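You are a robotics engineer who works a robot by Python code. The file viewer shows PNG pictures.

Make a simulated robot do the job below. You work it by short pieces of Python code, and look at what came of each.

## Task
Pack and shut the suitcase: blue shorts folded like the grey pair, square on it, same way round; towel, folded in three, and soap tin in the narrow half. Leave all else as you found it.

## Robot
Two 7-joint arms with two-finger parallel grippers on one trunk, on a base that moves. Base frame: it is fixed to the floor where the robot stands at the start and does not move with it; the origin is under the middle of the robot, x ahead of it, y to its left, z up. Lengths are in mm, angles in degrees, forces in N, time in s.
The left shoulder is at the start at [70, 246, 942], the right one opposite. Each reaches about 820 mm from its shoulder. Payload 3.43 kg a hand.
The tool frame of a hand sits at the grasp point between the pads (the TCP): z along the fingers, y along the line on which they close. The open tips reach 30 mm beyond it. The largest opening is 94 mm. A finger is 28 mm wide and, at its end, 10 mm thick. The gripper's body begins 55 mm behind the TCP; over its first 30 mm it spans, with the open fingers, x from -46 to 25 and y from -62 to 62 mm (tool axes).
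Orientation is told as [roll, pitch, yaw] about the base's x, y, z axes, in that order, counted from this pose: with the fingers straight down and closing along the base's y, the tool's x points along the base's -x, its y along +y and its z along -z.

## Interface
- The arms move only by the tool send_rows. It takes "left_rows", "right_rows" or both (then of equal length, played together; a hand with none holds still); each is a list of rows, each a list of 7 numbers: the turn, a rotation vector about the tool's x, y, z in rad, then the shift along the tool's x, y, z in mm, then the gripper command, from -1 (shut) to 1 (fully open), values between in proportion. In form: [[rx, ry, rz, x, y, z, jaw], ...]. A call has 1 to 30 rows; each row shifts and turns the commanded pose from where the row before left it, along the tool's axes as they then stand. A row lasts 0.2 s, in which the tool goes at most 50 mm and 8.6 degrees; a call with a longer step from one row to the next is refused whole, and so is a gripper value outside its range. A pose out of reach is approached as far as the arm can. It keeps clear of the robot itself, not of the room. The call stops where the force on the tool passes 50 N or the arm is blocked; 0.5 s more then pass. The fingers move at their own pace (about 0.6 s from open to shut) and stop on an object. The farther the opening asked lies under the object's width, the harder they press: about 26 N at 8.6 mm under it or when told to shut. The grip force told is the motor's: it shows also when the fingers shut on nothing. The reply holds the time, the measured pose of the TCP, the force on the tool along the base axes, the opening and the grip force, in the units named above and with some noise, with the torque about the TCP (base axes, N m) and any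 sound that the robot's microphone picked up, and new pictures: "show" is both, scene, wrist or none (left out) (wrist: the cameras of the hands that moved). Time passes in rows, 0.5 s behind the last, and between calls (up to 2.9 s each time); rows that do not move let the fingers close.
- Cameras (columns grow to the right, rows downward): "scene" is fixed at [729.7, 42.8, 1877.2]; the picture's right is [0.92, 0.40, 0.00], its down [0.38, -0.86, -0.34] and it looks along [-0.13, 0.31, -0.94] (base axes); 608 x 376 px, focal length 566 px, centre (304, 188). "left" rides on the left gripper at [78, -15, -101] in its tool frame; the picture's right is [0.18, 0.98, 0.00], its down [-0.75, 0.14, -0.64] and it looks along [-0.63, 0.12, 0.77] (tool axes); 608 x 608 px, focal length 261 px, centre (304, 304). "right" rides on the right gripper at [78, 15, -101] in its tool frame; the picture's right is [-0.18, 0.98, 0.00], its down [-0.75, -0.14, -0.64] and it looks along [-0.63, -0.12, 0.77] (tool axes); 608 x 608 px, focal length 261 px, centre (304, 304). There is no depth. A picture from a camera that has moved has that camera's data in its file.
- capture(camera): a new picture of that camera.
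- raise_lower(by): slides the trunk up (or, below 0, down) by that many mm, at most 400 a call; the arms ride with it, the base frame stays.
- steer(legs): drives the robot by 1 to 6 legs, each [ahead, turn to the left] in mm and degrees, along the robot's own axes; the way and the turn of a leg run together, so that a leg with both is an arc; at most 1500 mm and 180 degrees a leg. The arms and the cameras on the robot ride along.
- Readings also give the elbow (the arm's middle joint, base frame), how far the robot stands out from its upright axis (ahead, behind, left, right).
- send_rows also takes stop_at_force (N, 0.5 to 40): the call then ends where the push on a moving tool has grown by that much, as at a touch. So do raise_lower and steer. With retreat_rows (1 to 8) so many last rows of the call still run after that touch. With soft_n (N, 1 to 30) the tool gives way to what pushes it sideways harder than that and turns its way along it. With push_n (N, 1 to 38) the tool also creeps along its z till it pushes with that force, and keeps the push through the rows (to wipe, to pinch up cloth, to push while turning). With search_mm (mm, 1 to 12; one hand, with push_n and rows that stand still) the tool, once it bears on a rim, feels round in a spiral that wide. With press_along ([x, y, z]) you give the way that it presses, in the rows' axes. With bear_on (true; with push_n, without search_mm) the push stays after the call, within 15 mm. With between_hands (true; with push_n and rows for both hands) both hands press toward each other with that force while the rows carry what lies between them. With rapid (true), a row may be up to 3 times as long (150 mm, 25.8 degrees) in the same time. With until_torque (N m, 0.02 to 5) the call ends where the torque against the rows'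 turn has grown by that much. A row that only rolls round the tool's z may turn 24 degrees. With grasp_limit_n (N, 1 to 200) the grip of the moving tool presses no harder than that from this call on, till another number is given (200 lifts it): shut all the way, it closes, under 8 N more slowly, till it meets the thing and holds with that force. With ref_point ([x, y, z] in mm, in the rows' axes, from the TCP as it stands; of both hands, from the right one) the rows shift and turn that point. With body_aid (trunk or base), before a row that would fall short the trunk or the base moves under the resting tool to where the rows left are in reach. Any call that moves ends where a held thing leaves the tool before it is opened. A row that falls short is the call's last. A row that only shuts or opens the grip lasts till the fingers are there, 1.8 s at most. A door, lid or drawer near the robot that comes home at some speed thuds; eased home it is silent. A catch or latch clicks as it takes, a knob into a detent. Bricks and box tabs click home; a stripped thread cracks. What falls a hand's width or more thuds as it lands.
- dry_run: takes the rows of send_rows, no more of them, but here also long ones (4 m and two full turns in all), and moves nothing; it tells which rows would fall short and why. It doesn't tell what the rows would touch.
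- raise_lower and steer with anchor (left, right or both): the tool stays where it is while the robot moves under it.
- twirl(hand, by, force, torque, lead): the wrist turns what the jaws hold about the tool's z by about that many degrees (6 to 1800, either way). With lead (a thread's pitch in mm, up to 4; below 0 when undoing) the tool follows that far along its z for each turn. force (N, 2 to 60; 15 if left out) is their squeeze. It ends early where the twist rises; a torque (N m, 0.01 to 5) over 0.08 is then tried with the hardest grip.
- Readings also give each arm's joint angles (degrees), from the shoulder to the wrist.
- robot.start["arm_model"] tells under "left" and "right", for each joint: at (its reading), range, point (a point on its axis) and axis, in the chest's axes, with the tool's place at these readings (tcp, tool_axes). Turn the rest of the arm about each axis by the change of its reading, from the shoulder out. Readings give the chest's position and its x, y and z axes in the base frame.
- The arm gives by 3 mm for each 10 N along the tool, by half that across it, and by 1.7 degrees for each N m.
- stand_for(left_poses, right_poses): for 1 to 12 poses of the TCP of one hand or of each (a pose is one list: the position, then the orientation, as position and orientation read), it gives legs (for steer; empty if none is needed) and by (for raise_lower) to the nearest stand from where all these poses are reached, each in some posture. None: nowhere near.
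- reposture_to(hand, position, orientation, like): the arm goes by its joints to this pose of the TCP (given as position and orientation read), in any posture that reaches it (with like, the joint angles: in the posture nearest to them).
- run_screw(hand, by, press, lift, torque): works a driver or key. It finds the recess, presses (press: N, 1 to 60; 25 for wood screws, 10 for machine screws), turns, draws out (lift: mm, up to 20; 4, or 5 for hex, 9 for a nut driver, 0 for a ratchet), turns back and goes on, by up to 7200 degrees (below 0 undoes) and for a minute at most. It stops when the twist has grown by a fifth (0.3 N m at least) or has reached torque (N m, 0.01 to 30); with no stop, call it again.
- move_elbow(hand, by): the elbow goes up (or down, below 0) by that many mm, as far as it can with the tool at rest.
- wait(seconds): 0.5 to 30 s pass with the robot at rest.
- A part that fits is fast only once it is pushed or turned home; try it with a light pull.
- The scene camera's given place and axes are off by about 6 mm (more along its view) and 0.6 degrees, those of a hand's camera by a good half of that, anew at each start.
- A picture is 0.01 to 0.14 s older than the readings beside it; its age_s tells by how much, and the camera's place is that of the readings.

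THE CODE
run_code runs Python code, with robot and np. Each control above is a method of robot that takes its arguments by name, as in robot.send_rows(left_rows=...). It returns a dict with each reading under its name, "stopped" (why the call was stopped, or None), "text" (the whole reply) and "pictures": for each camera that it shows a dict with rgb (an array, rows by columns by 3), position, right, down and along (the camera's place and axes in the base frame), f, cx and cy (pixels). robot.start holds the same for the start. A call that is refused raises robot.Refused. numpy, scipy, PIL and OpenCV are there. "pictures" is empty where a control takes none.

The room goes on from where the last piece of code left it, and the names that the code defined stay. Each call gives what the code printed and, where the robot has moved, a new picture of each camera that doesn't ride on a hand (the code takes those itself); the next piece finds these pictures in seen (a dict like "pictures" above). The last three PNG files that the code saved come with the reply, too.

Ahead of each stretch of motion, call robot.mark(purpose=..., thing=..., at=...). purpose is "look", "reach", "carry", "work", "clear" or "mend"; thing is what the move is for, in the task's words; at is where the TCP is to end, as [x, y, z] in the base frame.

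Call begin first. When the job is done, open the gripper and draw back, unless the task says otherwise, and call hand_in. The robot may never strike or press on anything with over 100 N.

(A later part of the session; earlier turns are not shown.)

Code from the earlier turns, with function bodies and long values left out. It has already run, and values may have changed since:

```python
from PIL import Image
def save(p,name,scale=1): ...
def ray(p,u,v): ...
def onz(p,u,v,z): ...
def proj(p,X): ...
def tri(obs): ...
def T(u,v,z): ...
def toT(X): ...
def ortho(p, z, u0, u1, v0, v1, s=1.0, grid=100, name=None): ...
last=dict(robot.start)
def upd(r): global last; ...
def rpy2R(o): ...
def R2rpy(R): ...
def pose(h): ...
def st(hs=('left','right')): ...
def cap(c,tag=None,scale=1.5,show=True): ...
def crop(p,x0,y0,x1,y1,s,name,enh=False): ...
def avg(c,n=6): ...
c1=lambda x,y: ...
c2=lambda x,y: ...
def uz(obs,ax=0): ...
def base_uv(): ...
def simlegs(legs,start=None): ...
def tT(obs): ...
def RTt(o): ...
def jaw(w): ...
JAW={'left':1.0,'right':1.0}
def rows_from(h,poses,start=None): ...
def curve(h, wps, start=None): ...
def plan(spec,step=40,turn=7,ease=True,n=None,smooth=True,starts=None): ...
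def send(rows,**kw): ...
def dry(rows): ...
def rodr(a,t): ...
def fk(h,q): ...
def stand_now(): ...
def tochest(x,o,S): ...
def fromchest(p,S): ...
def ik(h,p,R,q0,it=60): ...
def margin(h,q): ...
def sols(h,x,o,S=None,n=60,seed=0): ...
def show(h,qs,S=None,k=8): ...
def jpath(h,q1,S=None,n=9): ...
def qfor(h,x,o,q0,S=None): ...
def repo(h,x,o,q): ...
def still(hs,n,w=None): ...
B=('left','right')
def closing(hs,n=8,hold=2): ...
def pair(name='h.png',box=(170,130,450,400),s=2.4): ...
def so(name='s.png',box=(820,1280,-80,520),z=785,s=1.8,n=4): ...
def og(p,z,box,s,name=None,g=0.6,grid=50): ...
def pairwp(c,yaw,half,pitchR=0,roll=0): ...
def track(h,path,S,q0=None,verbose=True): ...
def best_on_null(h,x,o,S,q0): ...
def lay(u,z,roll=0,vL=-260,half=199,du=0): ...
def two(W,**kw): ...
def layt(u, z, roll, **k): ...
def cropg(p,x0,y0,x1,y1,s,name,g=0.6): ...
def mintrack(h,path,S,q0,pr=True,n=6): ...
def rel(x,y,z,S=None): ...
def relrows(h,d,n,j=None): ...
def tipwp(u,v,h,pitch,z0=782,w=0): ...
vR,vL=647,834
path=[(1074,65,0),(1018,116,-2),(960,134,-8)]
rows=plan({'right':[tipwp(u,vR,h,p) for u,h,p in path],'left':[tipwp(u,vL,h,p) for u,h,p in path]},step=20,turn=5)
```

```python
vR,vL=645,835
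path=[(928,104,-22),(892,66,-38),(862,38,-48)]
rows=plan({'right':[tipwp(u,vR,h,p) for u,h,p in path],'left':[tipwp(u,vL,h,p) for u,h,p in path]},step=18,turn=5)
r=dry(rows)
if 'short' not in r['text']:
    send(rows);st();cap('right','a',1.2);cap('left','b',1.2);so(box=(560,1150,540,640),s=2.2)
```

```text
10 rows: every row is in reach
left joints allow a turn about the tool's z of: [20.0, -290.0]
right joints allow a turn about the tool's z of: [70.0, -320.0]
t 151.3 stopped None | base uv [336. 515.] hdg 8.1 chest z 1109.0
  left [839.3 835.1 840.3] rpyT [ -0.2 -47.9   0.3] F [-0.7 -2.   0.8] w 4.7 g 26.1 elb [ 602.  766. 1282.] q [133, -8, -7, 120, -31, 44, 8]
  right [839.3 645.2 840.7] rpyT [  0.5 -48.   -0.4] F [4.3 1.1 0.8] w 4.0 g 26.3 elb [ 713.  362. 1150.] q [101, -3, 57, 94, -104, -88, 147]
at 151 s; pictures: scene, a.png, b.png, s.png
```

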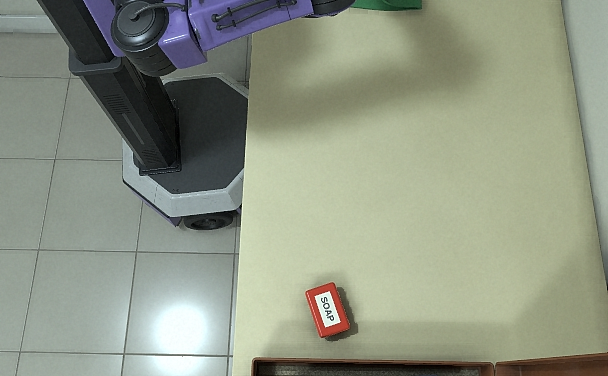

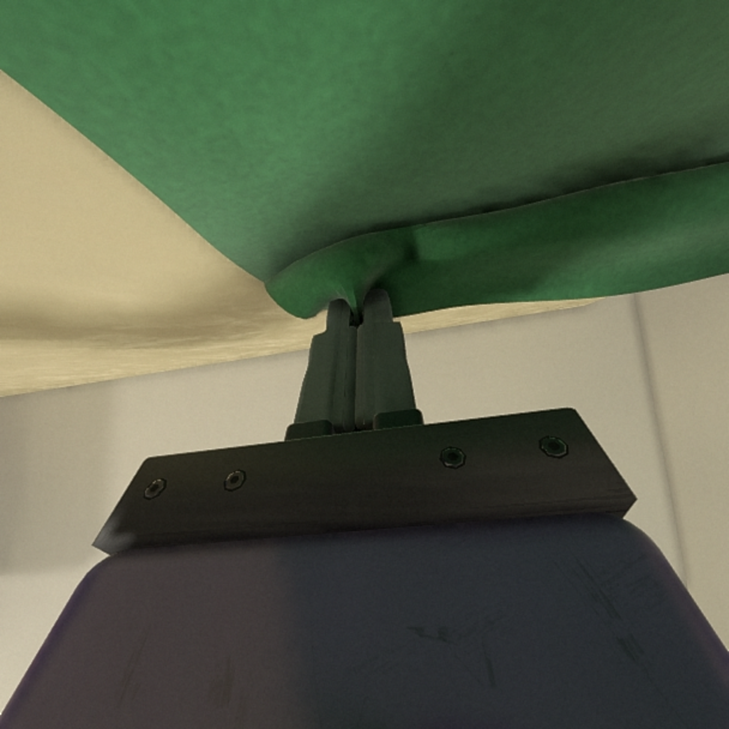

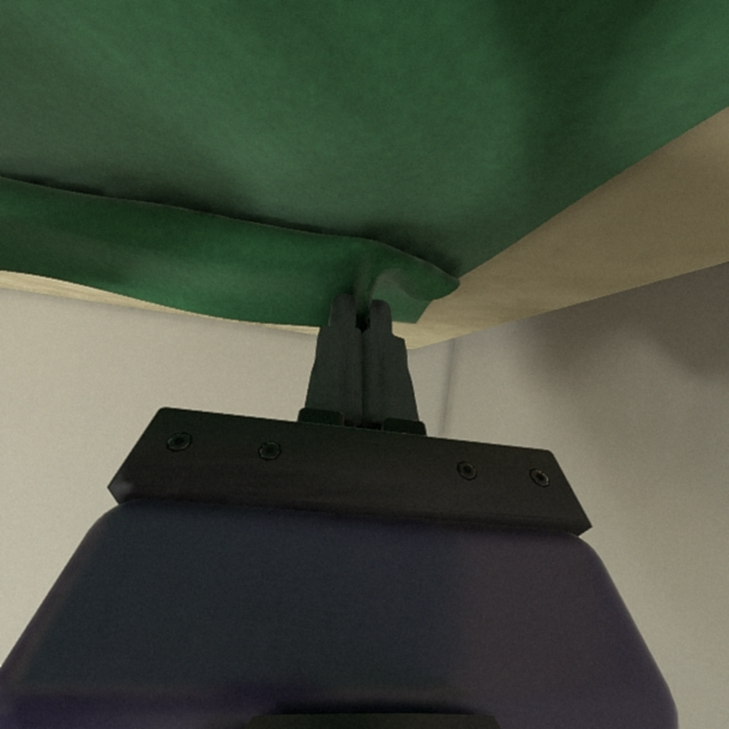

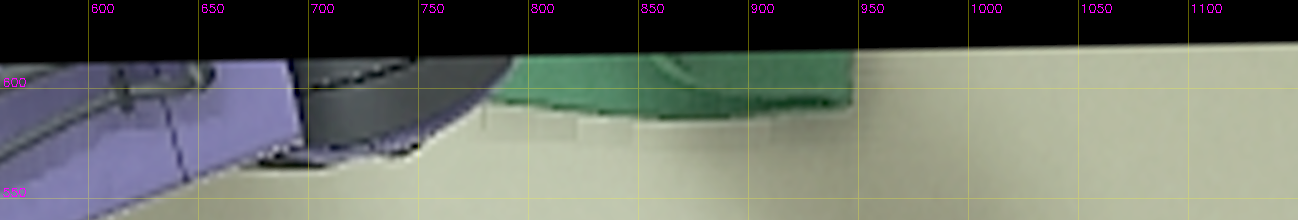

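```python
rows=plan({'right':[((836,640,840),None,44)],'left':[((836,840,840),None,44)]},n=3,ease=False);send(rows)
robot.mark(purpose='reach',thing='towel, near corners',at=T(608,632,814).tolist())
rows=plan({'right':[((800,638,875),(0,-40,0),48),((740,634,915),(0,-15,0),48),((690,632,925),(0,0,0),48)],'left':[((800,843,875),(0,-40,0),48),((740,848,915),(0,-15,0),48),((690,852,925),(0,0,0),48)]},step=35)
r=dry(rows)
if 'short' not in r['text']:
    send(rows);st();a=avg('right',3);b=avg('left',3);save(a,'a.png',1.2);save(b,'b.png',1.2)
    bx=(560,1000,540,930)
    Image.fromarray(np.hstack([og(b,786,bx,1.6,grid=50,g=.7),og(a,786,bx,1.6,grid=50,g=.7)])).save('o1.png')
```

```text
left joints allow a turn about the tool's z of: [20.0, -290.0]
right joints allow a turn about the tool's z of: [70.0, -320.0]
9 rows: every row is in reach
left joints allow a turn about the tool's z of: [240.0, -180.0]
right joints allow a turn about the tool's z of: [90.0, -340.0]
t 154.7 stopped None | base uv [336. 515.] hdg 8.1 chest z 1110.1
  left [689.6 851.7 924.5] rpyT [ 0.1 -0.5 -0. ] F [ 0.4 -0.2 -0.4] w 47.4 g 0.1 elb [ 459.  893. 1357.] q [163, 22, 1, 128, -24, -45, 27]
  right [689.3 631.8 925. ] rpyT [ 0.1 -0.1  0.1] F [ 0.5 -0.5 -0.3] w 48.0 g 0.0 elb [ 718.  303. 1181.] q [105, 9, 78, 104, -50, -93, 128]
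at 155 s; pictures: scene, a.png, b.png, o1.png
```

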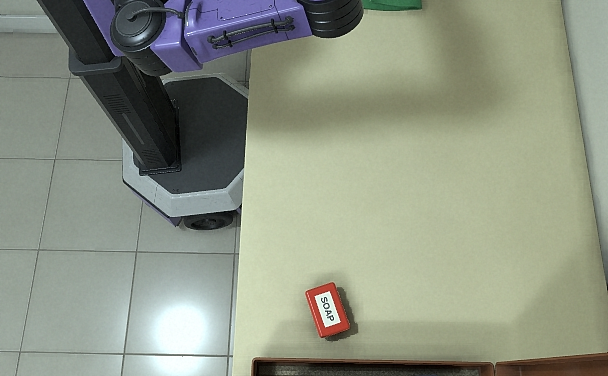

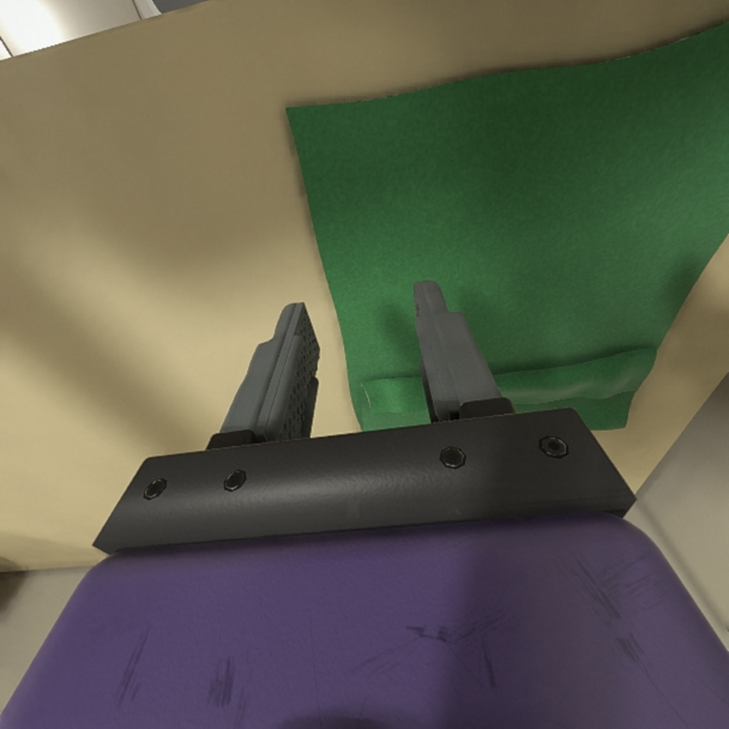

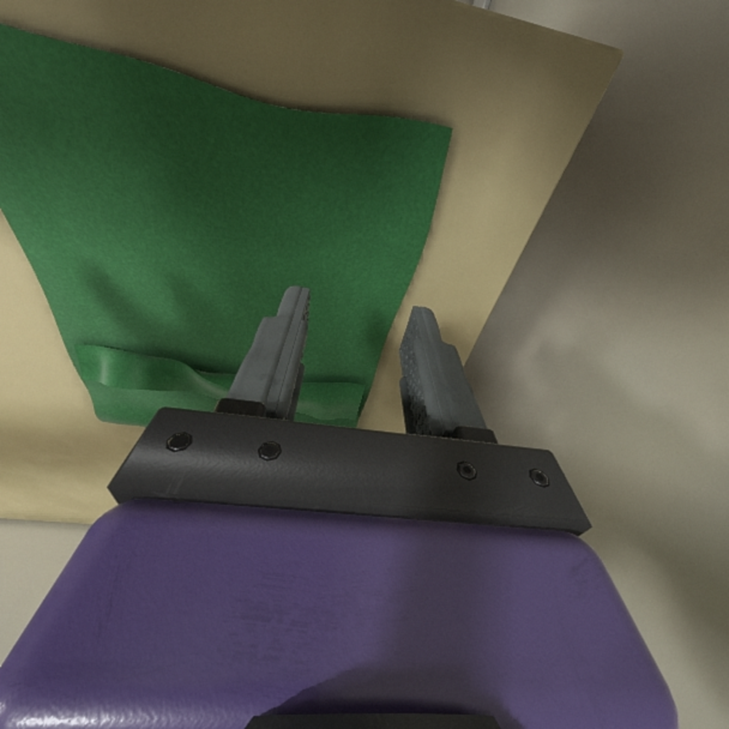

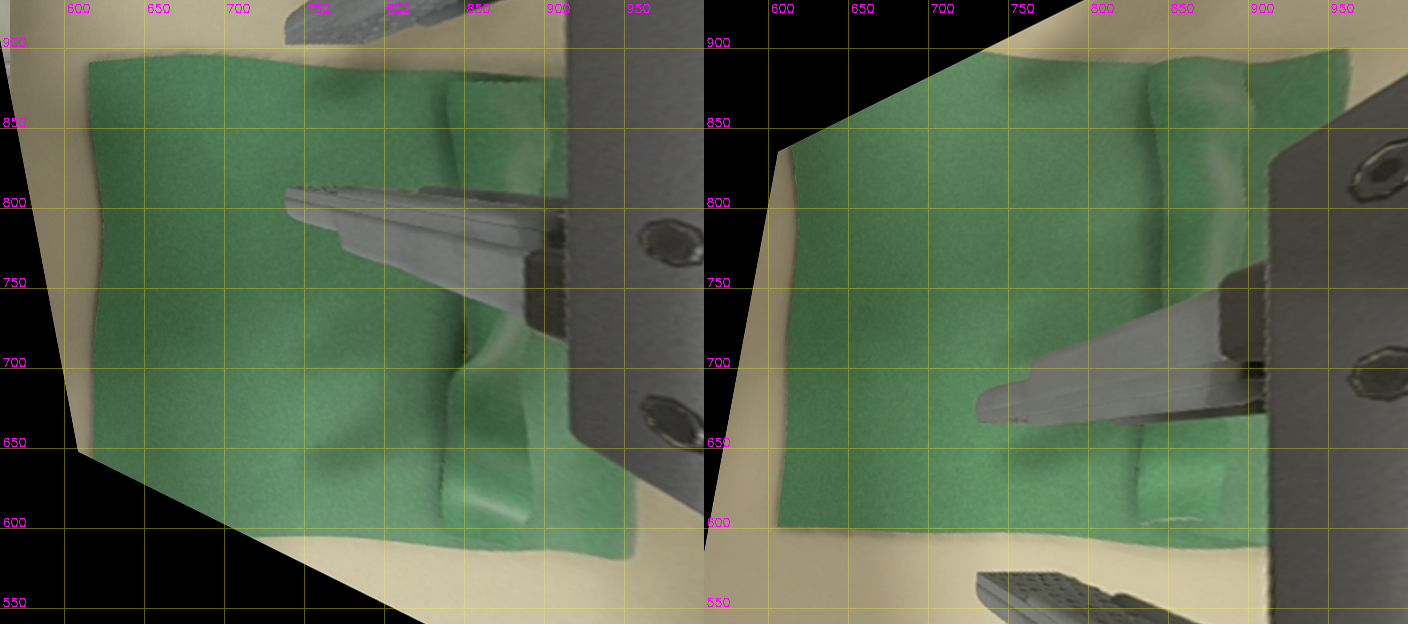

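```python
robot.mark(purpose='mend',thing='towel, stroke the turned-back lip out',at=T(815,660,821).tolist())
rows=plan({'right':[((850,652,900),(0,-7,0),70),((900,660,860),(0,-10,0),70),((902,660,824),(0,-10,0),70)],'left':[((850,835,900),(0,-7,0),70),((900,826,860),(0,-10,0),70),((904,826,824),(0,-10,0),70)]},step=38)
r=dry(rows)
if 'short' not in r['text']:
    n=len(rows['left_rows'])
    send({k:v[:n-3] for k,v in rows.items()});st()
    rest={k:v[n-3:] for k,v in rows.items()}
    a=avg('right',3);b=avg('left',3);save(a,'a.png',1.2);save(b,'b.png',1.2)
    bx=(780,1000,560,920)
    Image.fromarray(np.hstack([og(b,790,bx,2.4,grid=20,g=.7),og(a,790,bx,2.4,grid=20,g=.7)])).save('o1.png')
```

```text
8 rows: every row is in reach
left joints allow a turn about the tool's z of: [230.0, -190.0]
right joints allow a turn about the tool's z of: [90.0, -280.0]
t 156.4 stopped None | base uv [336. 515.] hdg 8.1 chest z 1109.8
  left [854.3 833.4 896.9] rpyT [-0.1 -6.8  0.1] F [-0.1  0.3 -0.3] w 70.4 g 0.2 elb [ 570.  874. 1291.] q [136, 16, 14, 94, -19, -48, 26]
  right [855.5 651.7 897.9] rpyT [-0.1 -7.1 -0. ] F [ 0.8  0.  -0.3] w 70.1 g 0.1 elb [ 720.  339. 1137.] q [97, 2, 77, 71, -58, -94, 105]
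at 156 s; pictures: scene, a.png, b.png, o1.png
```

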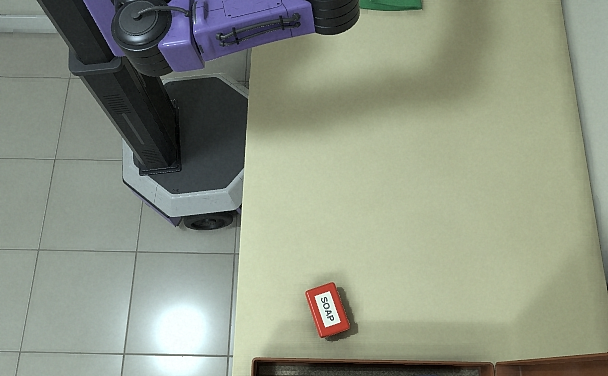

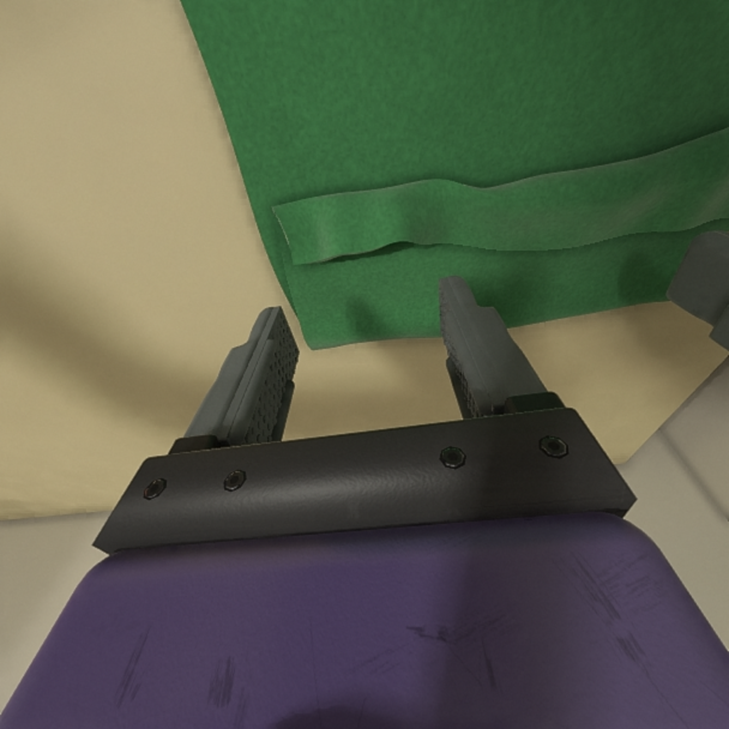

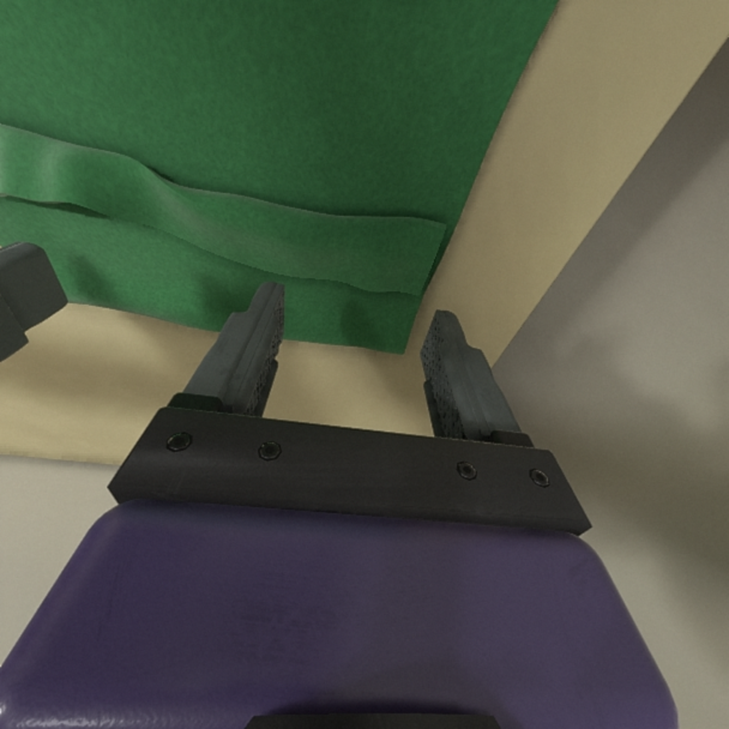

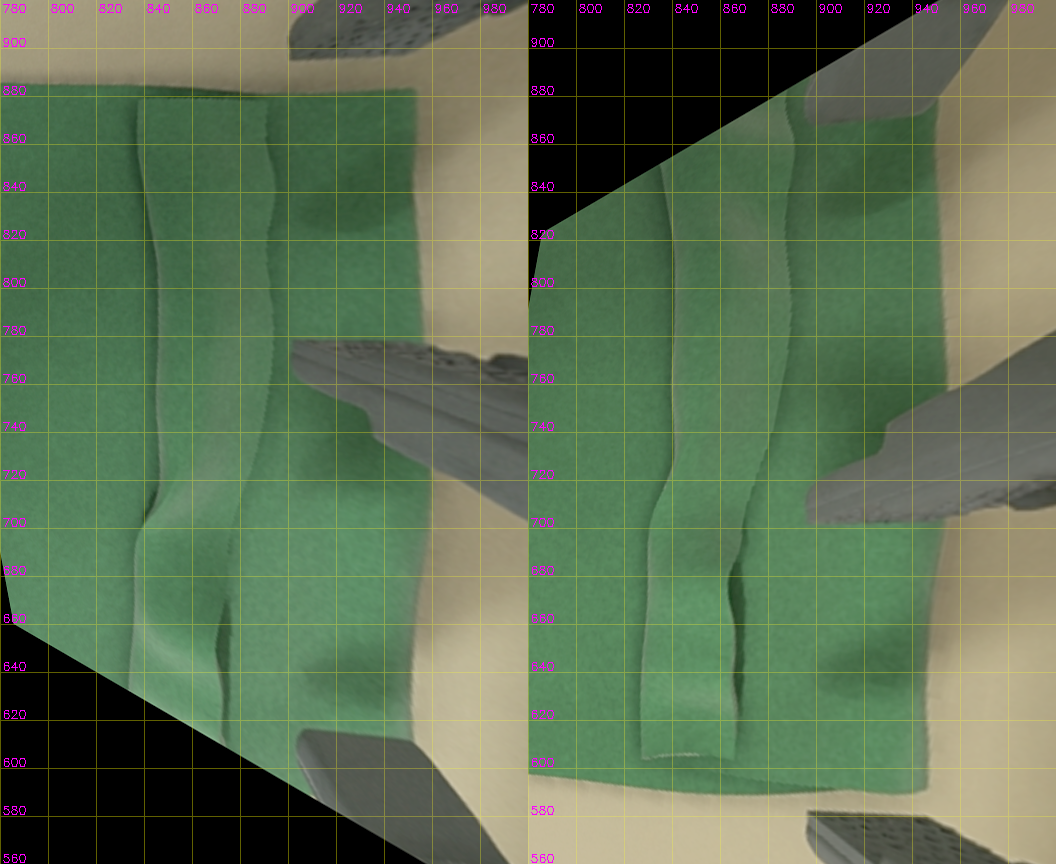

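```python
rows=plan({'right':[((893,662,860),(0,-10,0),70),((895,662,821),(0,-10,0),70)],'left':[((900,826,860),(0,-10,0),70),((905,826,821),(0,-10,0),70)]},step=30)
send(rows);send(still(B,7),push_n=3);st();pair(box=(100,60,520,380),s=1.7);
```

```text
left joints allow a turn about the tool's z of: [220.0, -190.0]
right joints allow a turn about the tool's z of: [80.0, -270.0]
left joints allow a turn about the tool's z of: [220.0, -190.0]
right joints allow a turn about the tool's z of: [80.0, -270.0]
t 159.9 stopped None | base uv [336. 515.] hdg 8.1 chest z 1110.2
  left [906.1 827.1 819.4] rpyT [  0.1 -10.3  -0. ] F [ 0.2 -0.1  2.1] w 70.4 g 0.1 elb [ 620.  859. 1225.] q [119, 12, 16, 80, -22, -40, 24]
  right [895.9 662.7 818.8] rpyT [ -0.1 -10.1  -0. ] F [ 1.4 -0.1  3.9] w 70.1 g 0.1 elb [ 711.  375. 1086.] q [87, -5, 74, 54, -68, -85, 95]
at 160 s; pictures: scene, h.png
```

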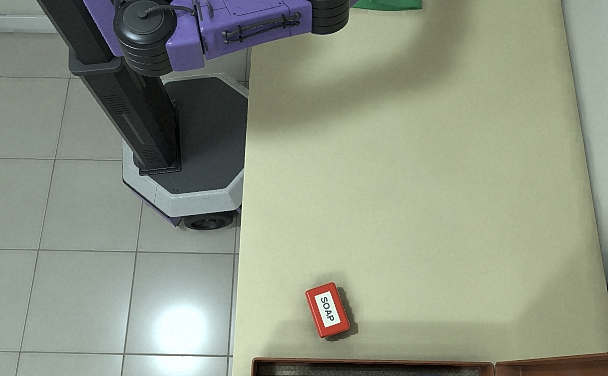

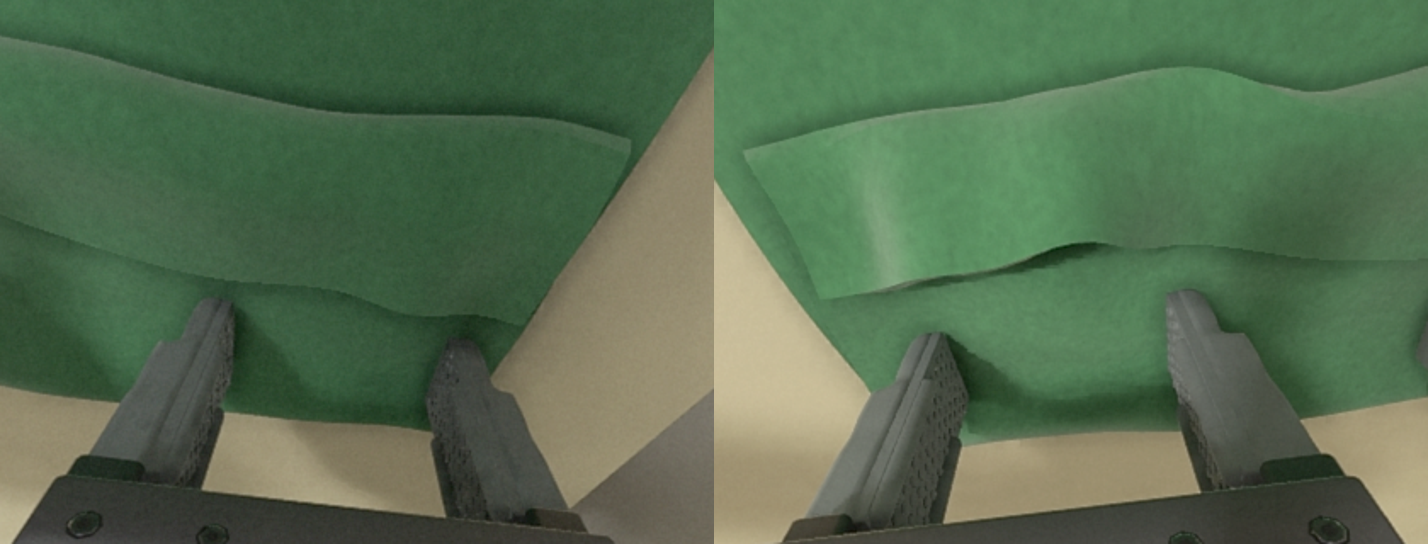

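```python
send({'left_rows':relrows('left',(0,0,1.8),1)+relrows('left',(-45,0,0),6),'right_rows':relrows('right',(0,0,2.3),1)+relrows('right',(-50,0,0),6)});st()
pair(box=(100,0,520,380),s=1.7);so(box=(560,1150,540,640),s=2.2);
```

```text
left joints allow a turn about the tool's z of: [230.0, -200.0]
right joints allow a turn about the tool's z of: [70.0, -280.0]
t 162.0 stopped None | base uv [336. 515.] hdg 8.1 chest z 1112.1
  left [861.7 827.2 820.2] rpyT [  0.1 -10.3  -0. ] F [ 0.6 -0.4  1.1] w 70.4 g 0.0 elb [ 604.  860. 1256.] q [126, 13, 12, 93, -25, -32, 24]
  right [846.8 662.4 820.6] rpyT [ -0.1 -10.1  -0. ] F [ 1.7 -0.4  1. ] w 70.1 g 0.1 elb [ 718.  354. 1101.] q [90, -1, 72, 70, -70, -85, 106]
at 162 s; pictures: scene, h.png, s.png
```

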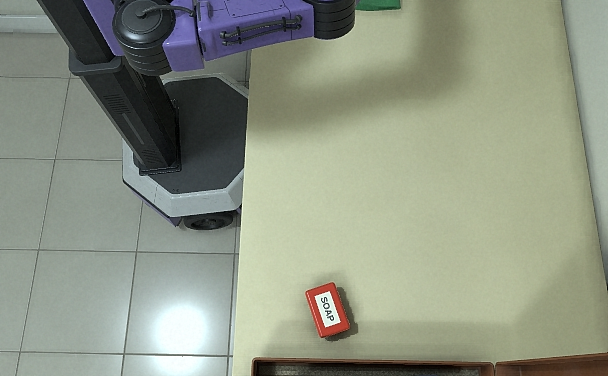

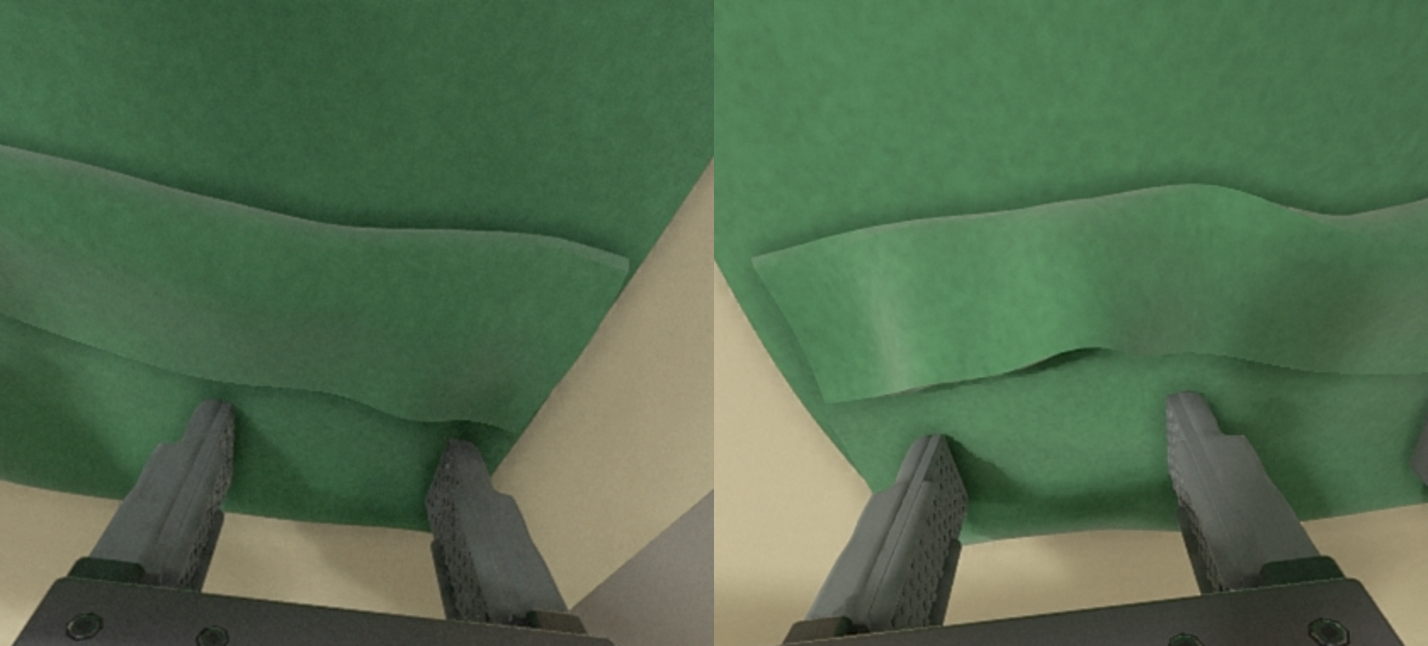

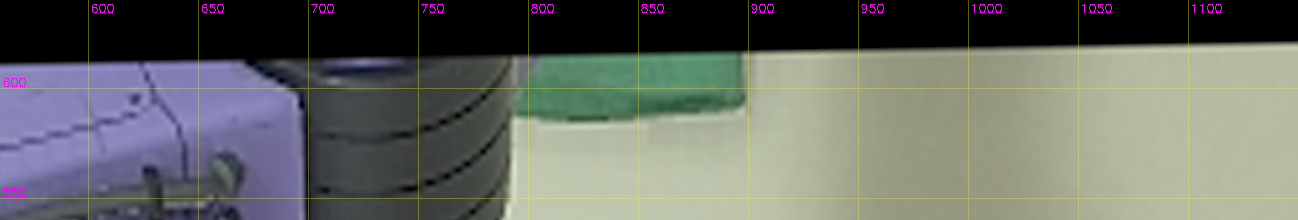

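```python
send({'left_rows':relrows('left',(0,0,2.6),1)+relrows('left',(-14,0,0),3),'right_rows':relrows('right',(0,0,2.6),1)+relrows('right',(-22,0,0),3)});st()
pair(box=(100,0,520,380),s=1.7);so(box=(560,1150,540,640),s=2.2);
```

```text
left joints allow a turn about the tool's z of: [230.0, -200.0]
right joints allow a turn about the tool's z of: [80.0, -280.0]
t 163.2 stopped None | base uv [336. 515.] hdg 8.1 chest z 1112.1
  left [847.8 827.1 822.7] rpyT [  0.1 -10.3  -0. ] F [ 0.  -0.2  0. ] w 70.4 g 0.1 elb [ 598.  860. 1265.] q [128, 12, 11, 96, -26, -30, 24]
  right [825.  662.3 822.8] rpyT [ -0.1 -10.1  -0. ] F [ 1.  -0.2 -0.2] w 70.1 g 0.1 elb [ 719.  350. 1110.] q [92, 0, 71, 75, -70, -84, 110]
at 163 s; pictures: scene, h.png, s.png
```

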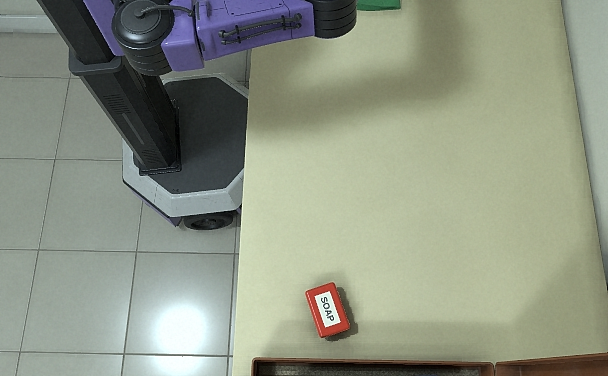

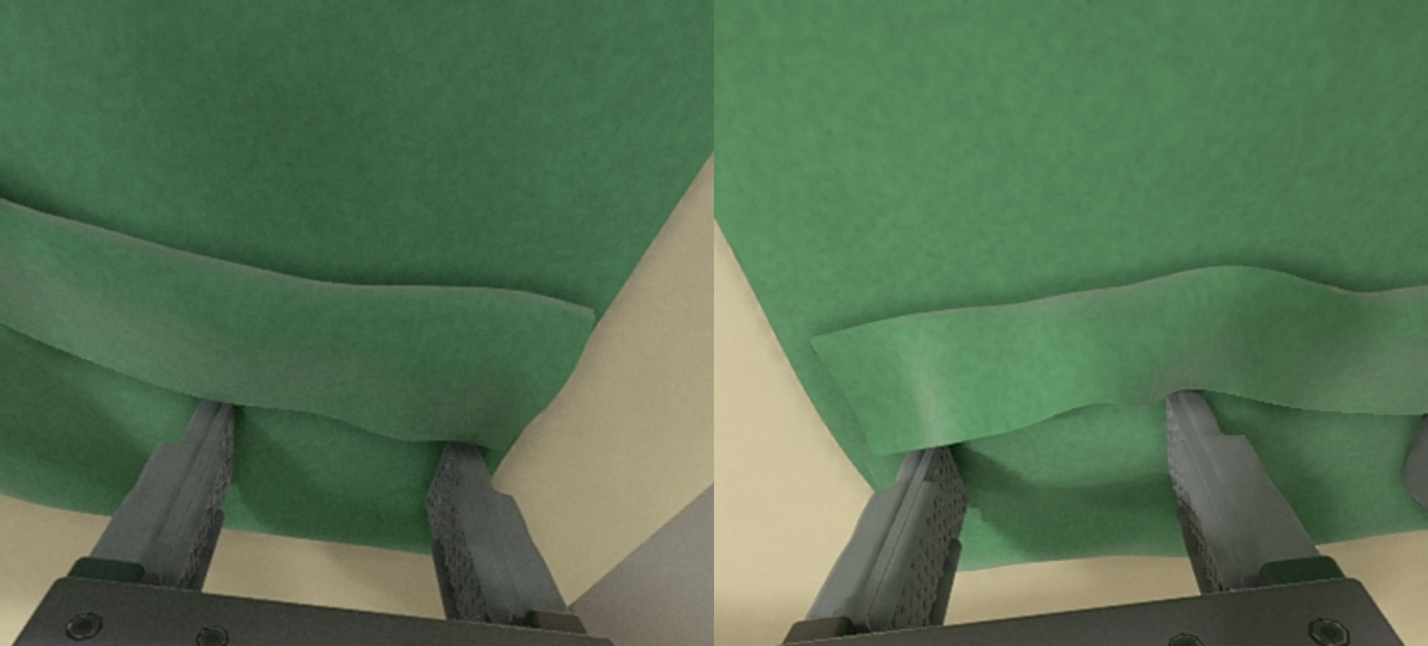

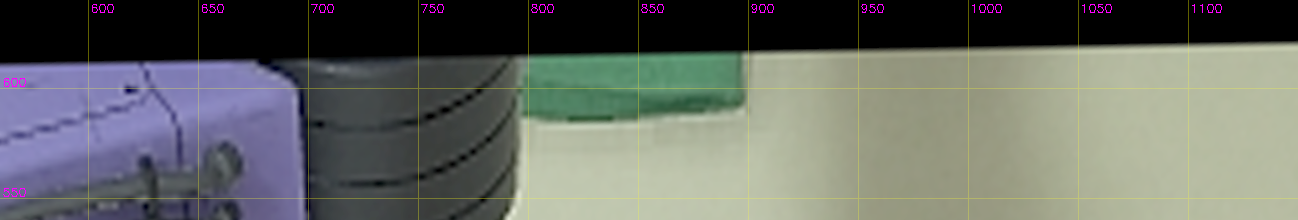

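```python
rows=plan({'right':[((800,662,822.6),(0,-6,0),70),((768,662,822),(0,0,0),70)],'left':[((818,827,822.6),(0,-6,0),70),((780,827,822),(0,0,0),70)]},step=8)
send(rows);st()
pair(box=(100,0,520,380),s=1.7);so(box=(560,1150,540,640),s=2.2);
```

```text
left joints allow a turn about the tool's z of: [230.0, -190.0]
right joints allow a turn about the tool's z of: [90.0, -290.0]
t 165.9 stopped None | base uv [336. 515.] hdg 8.1 chest z 1105.7
  left [780.2 827.2 822. ] rpyT [ 0.1  0.3 -0. ] F [ 0.2 -0.2 -0.2] w 70.4 g 0.1 elb [ 581.  866. 1279.] q [134, 14, 9, 105, -22, -38, 25]
  right [767.4 662.1 821.7] rpyT [ 0.1 -0.1 -0. ] F [ 0.1 -0.1  0.1] w 70.1 g 0.1 elb [ 720.  342. 1105.] q [92, 1, 73, 81, -60, -87, 112]
at 166 s; pictures: scene, h.png, s.png
```

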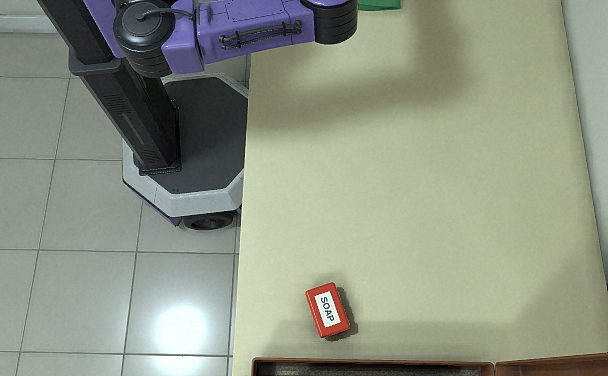

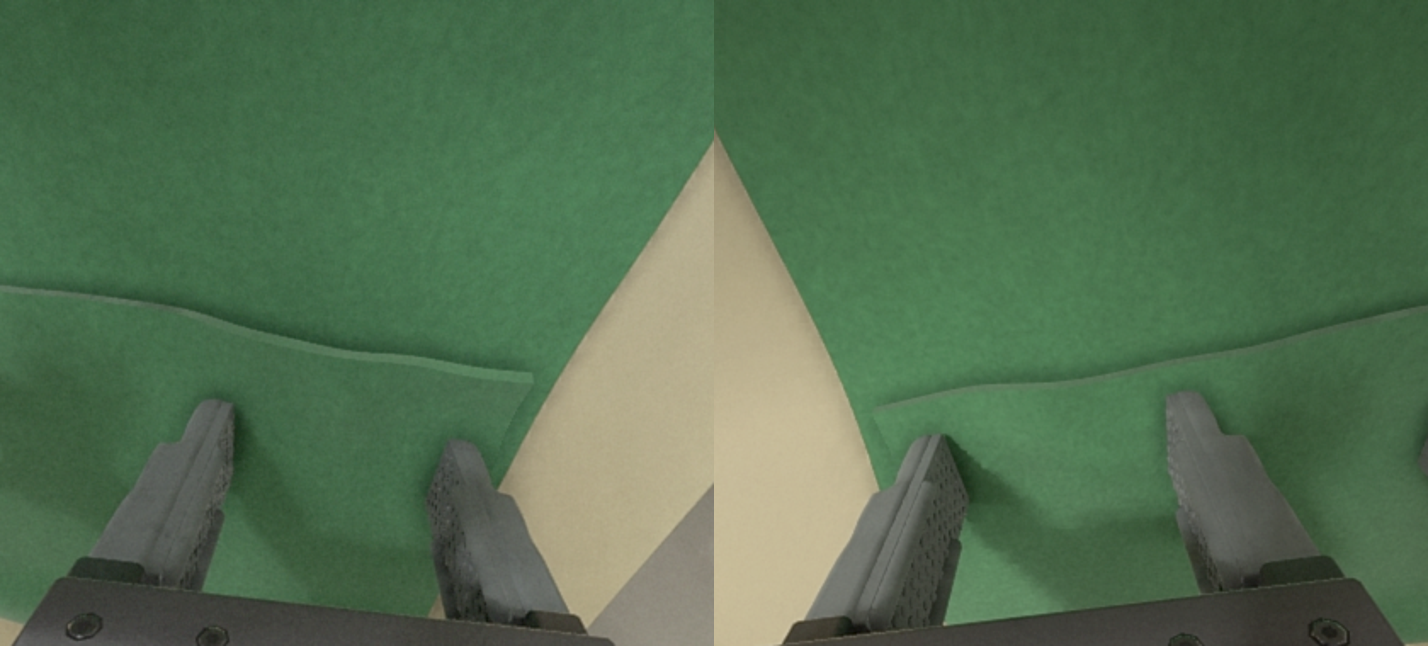

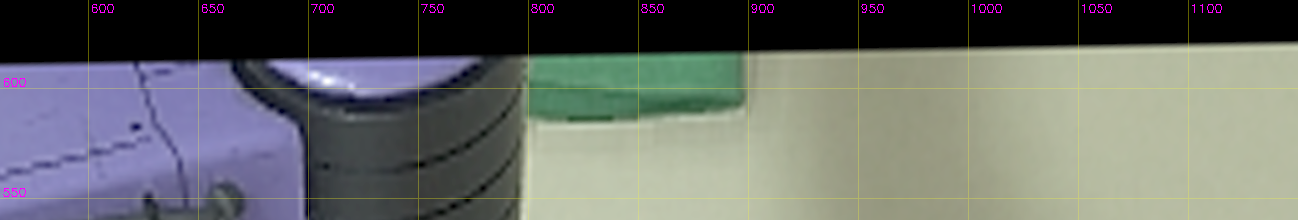

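```python
robot.mark(purpose='mend',thing='towel, slide it back from the table edge',at=T(818,662,816).tolist())
rows={h+'_rows':relrows(h,(0,0,-4),1)+still([h],3)[h+'_rows']+relrows(h,(52,0,0),6) for h in B}
send(rows,push_n=4);st()
robot.mark(purpose='reach',thing='towel, near corners',at=T(611,634,814).tolist())
rows=plan({'right':[((816,662,845),None,70),((720,642,895),None,52),((660,634,890),None,48)],'left':[((829,827,845),None,70),((725,846,895),None,52),((665,853,890),None,48)]},step=38)
r=dry(rows)
if 'short' not in r['text']:
    send(rows);st();a=avg('right',3);b=avg('left',3)
    bx=(560,1000,540,930)
    Image.fromarray(np.hstack([og(b,784,bx,1.6,grid=50,g=.7),og(a,784,bx,1.6,grid=50,g=.7)])).save('o1.png');so(box=(560,1150,540,640),s=2.2)
```

```text
left joints allow a turn about the tool's z of: [230.0, -190.0]
right joints allow a turn about the tool's z of: [90.0, -280.0]
t 168.4 stopped None | base uv [336. 515.] hdg 8.1 chest z 1105.8
  left [830.4 826.8 817.5] rpyT [ 0.1  0.3 -0. ] F [-1.8  0.   4.1] w 70.4 g 0.1 elb [ 604.  862. 1250.] q [126, 13, 13, 92, -17, -46, 24]
  right [818.  662.6 818.3] rpyT [ 0.1  0.  -0. ] F [-1.8  0.   2.9] w 70.1 g 0.0 elb [ 718.  355. 1098.] q [90, -1, 73, 69, -58, -88, 103]
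7 rows: every row is in reach
left joints allow a turn about the tool's z of: [240.0, -190.0]
right joints allow a turn about the tool's z of: [80.0, -340.0]
t 170.4 stopped None | base uv [336. 515.] hdg 8.1 chest z 1105.5
  left [666.6 853.5 888.2] rpyT [0.  0.1 0.1] F [-0.1  0.   0.1] w 48.4 g 0.0 elb [ 474.  883. 1352.] q [160, 20, -2, 132, -26, -36, 23]
  right [661.5 633.8 887.4] rpyT [ 0.1 -0.2 -0. ] F [ 0.1 -1.1 -0.5] w 48.4 g 0.1 elb [ 717.  317. 1173.] q [105, 6, 74, 107, -55, -86, 130]
at 170 s; pictures: scene, o1.png, s.png
```

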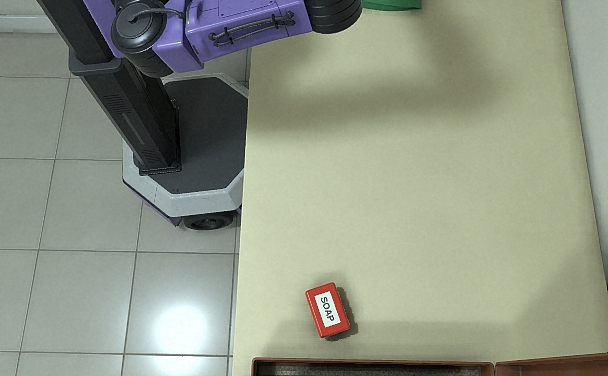

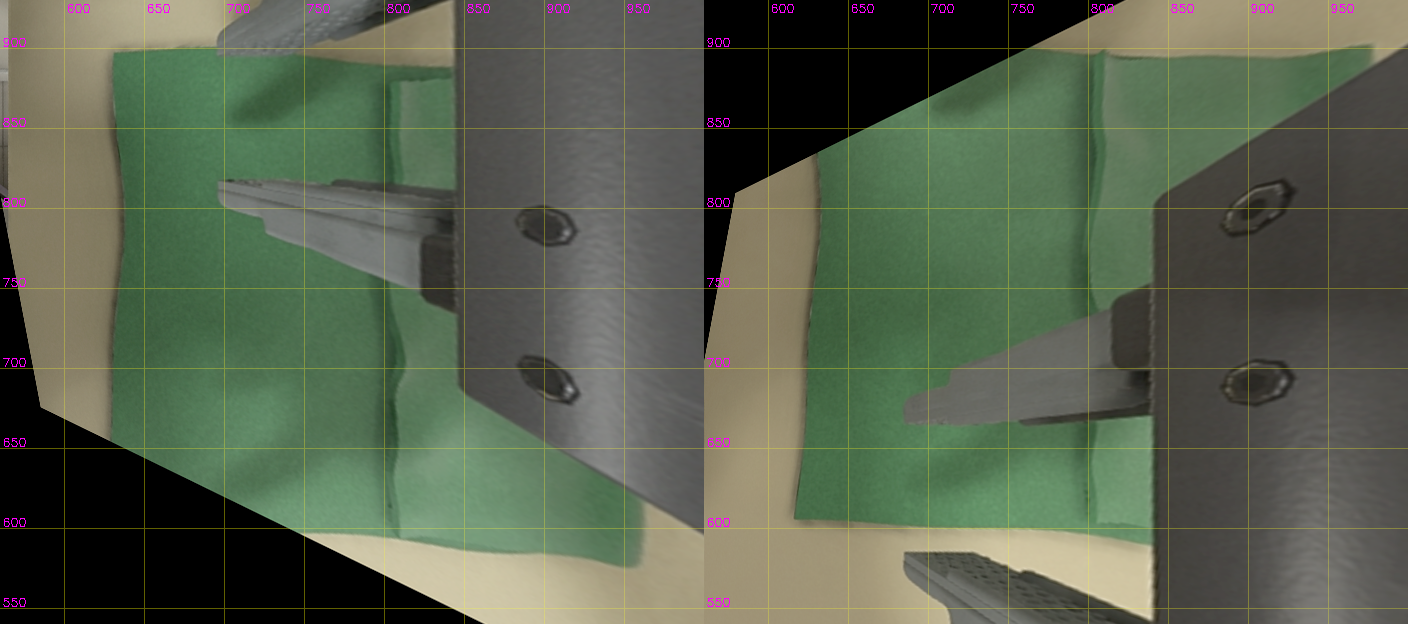

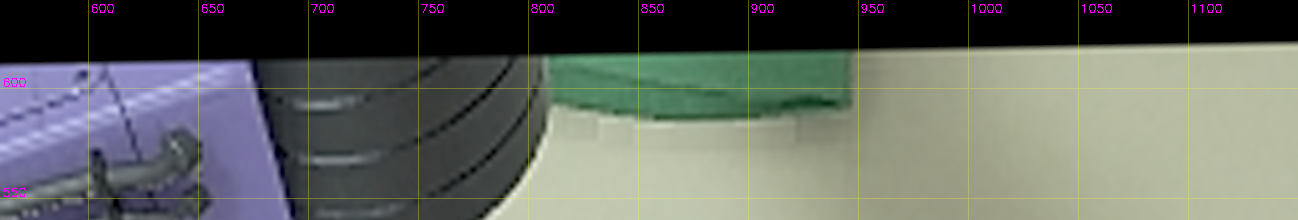

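```python
rows=plan({'right':[((625,643,850),(0,0,-2),48),((623,643,819),(0,0,-2),48)],'left':[((631,864,850),(0,0,2),48),((629,864,819),(0,0,2),48)]},step=30)
r=dry(rows)
if 'short' not in r['text']:
    send(rows);robot.mark(purpose='work',thing='towel, fold the near third over',at=T(875,643,840).tolist())
    send(still(B,4),push_n=7);st()
    def closing_in(dv,n=7):
        rows=closing(B,n,1)
        for h,sg in (('left',-1),('right',1)):
            s=pose(h)[1].T@T(0,sg*dv/n,0)
            for r in rows[h+'_rows'][:n]: r[3:6]=[float(x) for x in s]
        return rows
    send(closing_in(14),push_n=7);st();pair(box=(130,110,490,380),s=2)
```

```text
4 rows: every row is in reach
left joints allow a turn about the tool's z of: [240.0, -240.0]
right joints allow a turn about the tool's z of: [50.0, -320.0]
left joints allow a turn about the tool's z of: [240.0, -240.0]
right joints allow a turn about the tool's z of: [50.0, -320.0]
t 173.1 stopped None | base uv [336. 515.] hdg 8.1 chest z 1104.6
  left [628.6 864.6 812.9] rpyT [ 0.1 -0.1  1.8] F [-0.2  1.2  7.3] w 48.4 g 0.1 elb [ 530.  873. 1323.] q [147, 15, -8, 135, -36, -15, 22]
  right [622.8 642.7 813.3] rpyT [ 0.  -0.3 -2.1] F [ 0.2 -0.3  8.7] w 48.4 g 0.1 elb [ 717.  350. 1139.] q [99, 0, 68, 107, -66, -78, 138]
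left joints allow a turn about the tool's z of: [240.0, -240.0]
right joints allow a turn about the tool's z of: [50.0, -320.0]
t 175.1 stopped None | base uv [336. 515.] hdg 8.1 chest z 1104.4
  left [628.4 849.6 813. ] rpyT [ 0.1 -0.3  1.6] F [ 0.  -0.7  5.7] w 4.7 g 16.7 elb [ 535.  859. 1325.] q [147, 13, -6, 136, -35, -13, 23]
  right [622.4 657.2 813.6] rpyT [ 0.2  0.  -1.9] F [0.5 0.4 7. ] w 7.1 g 4.2 elb [ 713.  363. 1137.] q [99, -3, 68, 104, -65, -78, 137]
at 175 s; pictures: scene, h.png
```

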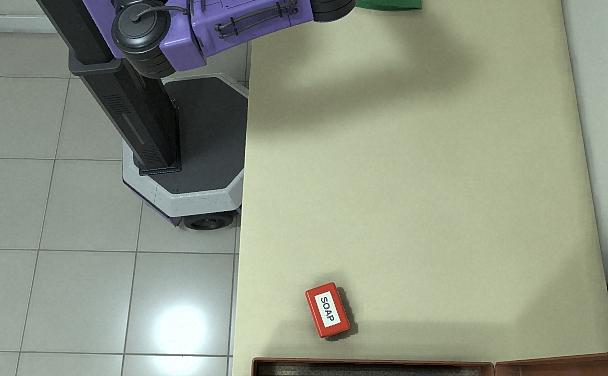

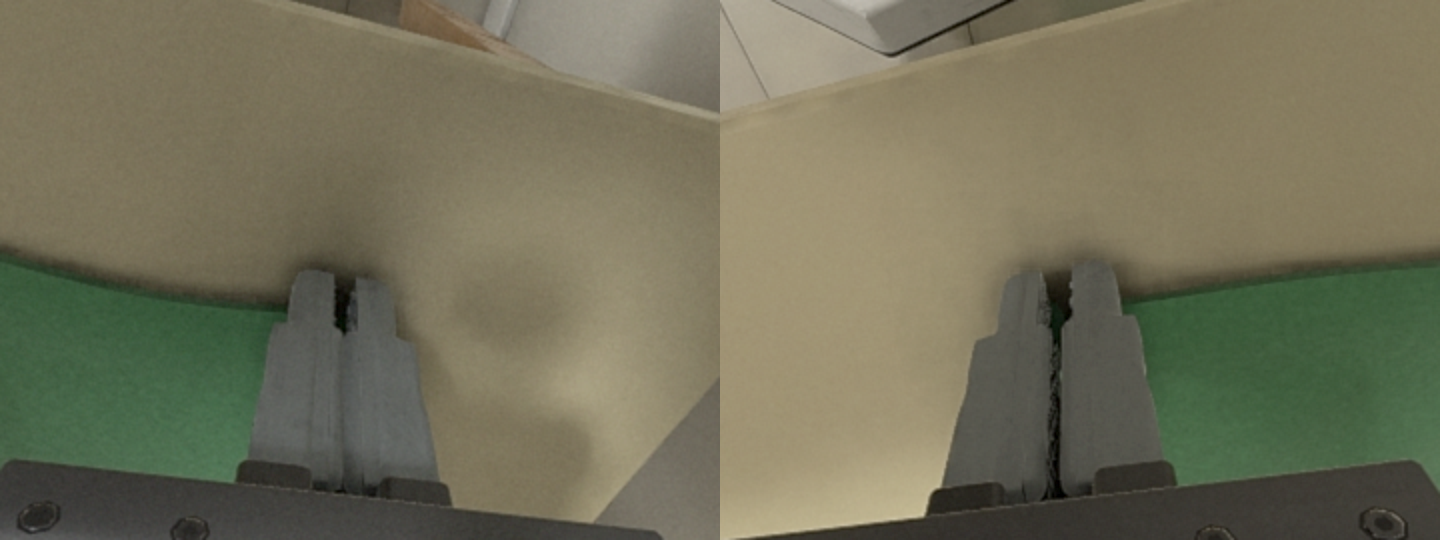

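```python
vR,vL=658,848
path=[(627,22,0),(657,78,0),(712,119,2),(768,133,6)]
rows=plan({'right':[tipwp(u-2,vR,h,p) for u,h,p in path],'left':[tipwp(u+2,vL,h,p) for u,h,p in path]},step=18,turn=5)
r=dry(rows)
if 'short' not in r['text']:
    send(rows);st();cap('right','a',1.2);cap('left','b',1.2)
```

```text
13 rows: every row is in reach
left joints allow a turn about the tool's z of: [240.0, -150.0]
right joints allow a turn about the tool's z of: [90.0, -320.0]
t 178.3 stopped None | base uv [336. 515.] hdg 8.1 chest z 1106.5
  left [773.3 848.8 941.9] rpyT [-0.2  6.1  0.3] F [-0.5 -1.7 -0.6] w 4.7 g 15.9 elb [ 523.  874. 1329.] q [149, 17, 8, 104, -7, -65, 25]
  right [768.9 658.4 941.5] rpyT [-0.1  6.   0.1] F [-0.5  1.9 -0.8] w 4.0 g 25.9 elb [ 716.  333. 1168.] q [103, 3, 79, 80, -38, -100, 112]
at 178 s; pictures: scene, a.png, b.png
```

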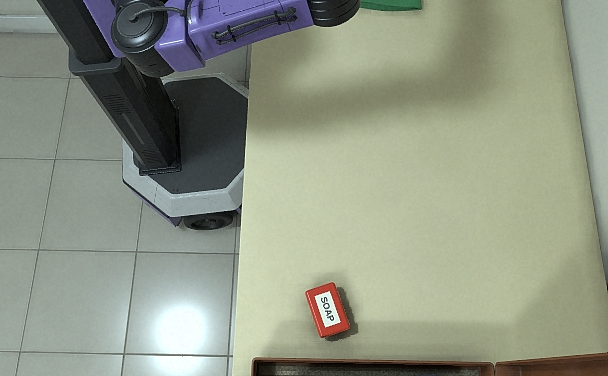

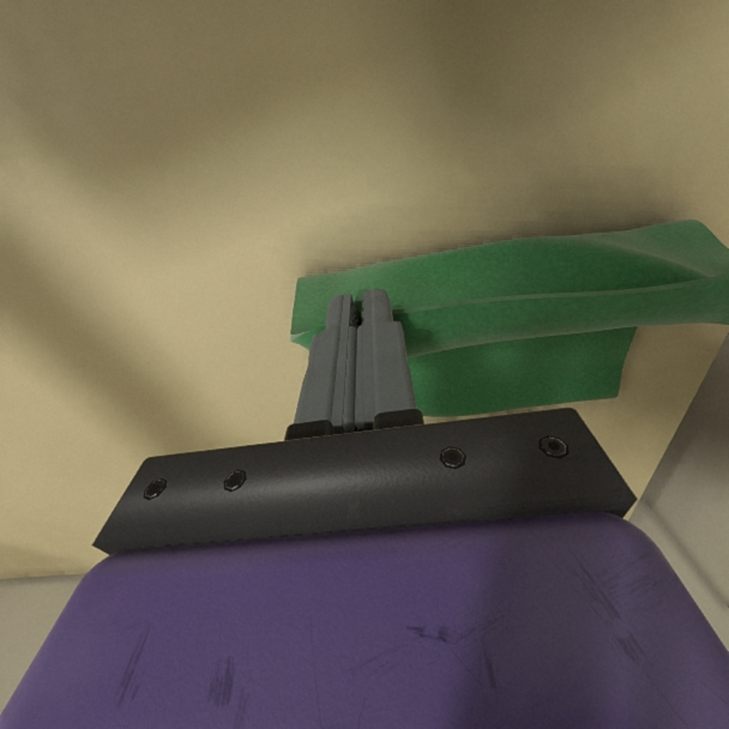

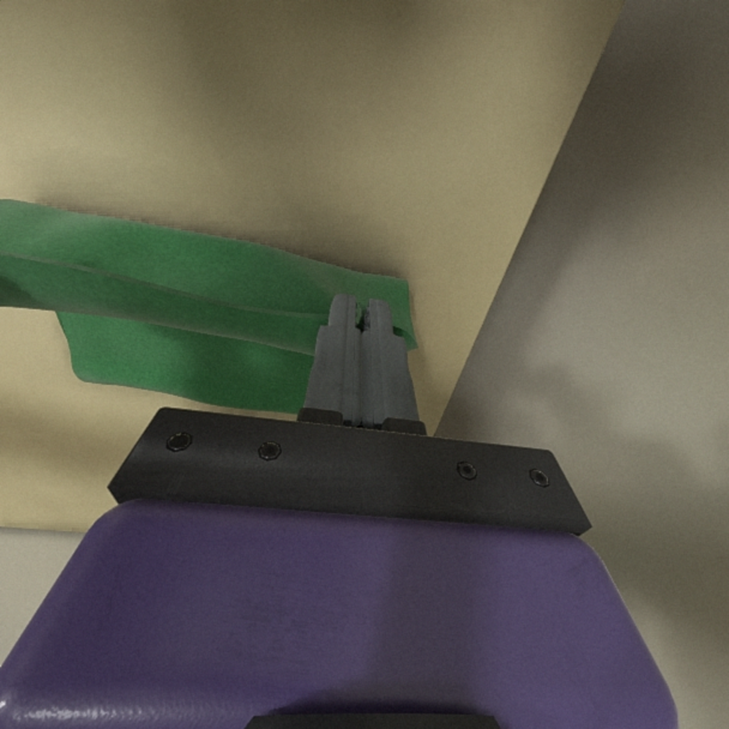

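```python
path=[(800,104,10),(836,67,14),(868,36,16)]
rows=plan({'right':[tipwp(u-2,vR,h,p) for u,h,p in path],'left':[tipwp(u+2,vL,h,p) for u,h,p in path]},step=16,turn=5)
r=dry(rows)
if 'short' not in r['text']:
    send(rows);st();a=avg('right',3);b=avg('left',3);save(a,'a.png',1.2);save(b,'b.png',1.2);so(box=(560,1150,540,640),s=2.2)
```

```text
10 rows: every row is in reach
left joints allow a turn about the tool's z of: [230.0, -160.0]
right joints allow a turn about the tool's z of: [90.0, -260.0]
t 181.1 stopped None | base uv [336. 515.] hdg 8.1 chest z 1106.0
  left [878.2 848.2 846.6] rpyT [ 0.2 16.2  0.2] F [-0.2 -2.  -0.7] w 4.7 g 17.0 elb [ 637.  843. 1190.] q [113, 9, 14, 59, 5, -86, 26]
  right [874.5 657.1 846.2] rpyT [ 0.2 15.9  0.1] F [-1.6  2.3 -1. ] w 4.0 g 26.3 elb [ 687.  426. 1077.] q [85, -16, 77, 25, -33, -112, 84]
at 181 s; pictures: scene, a.png, b.png, s.png
```

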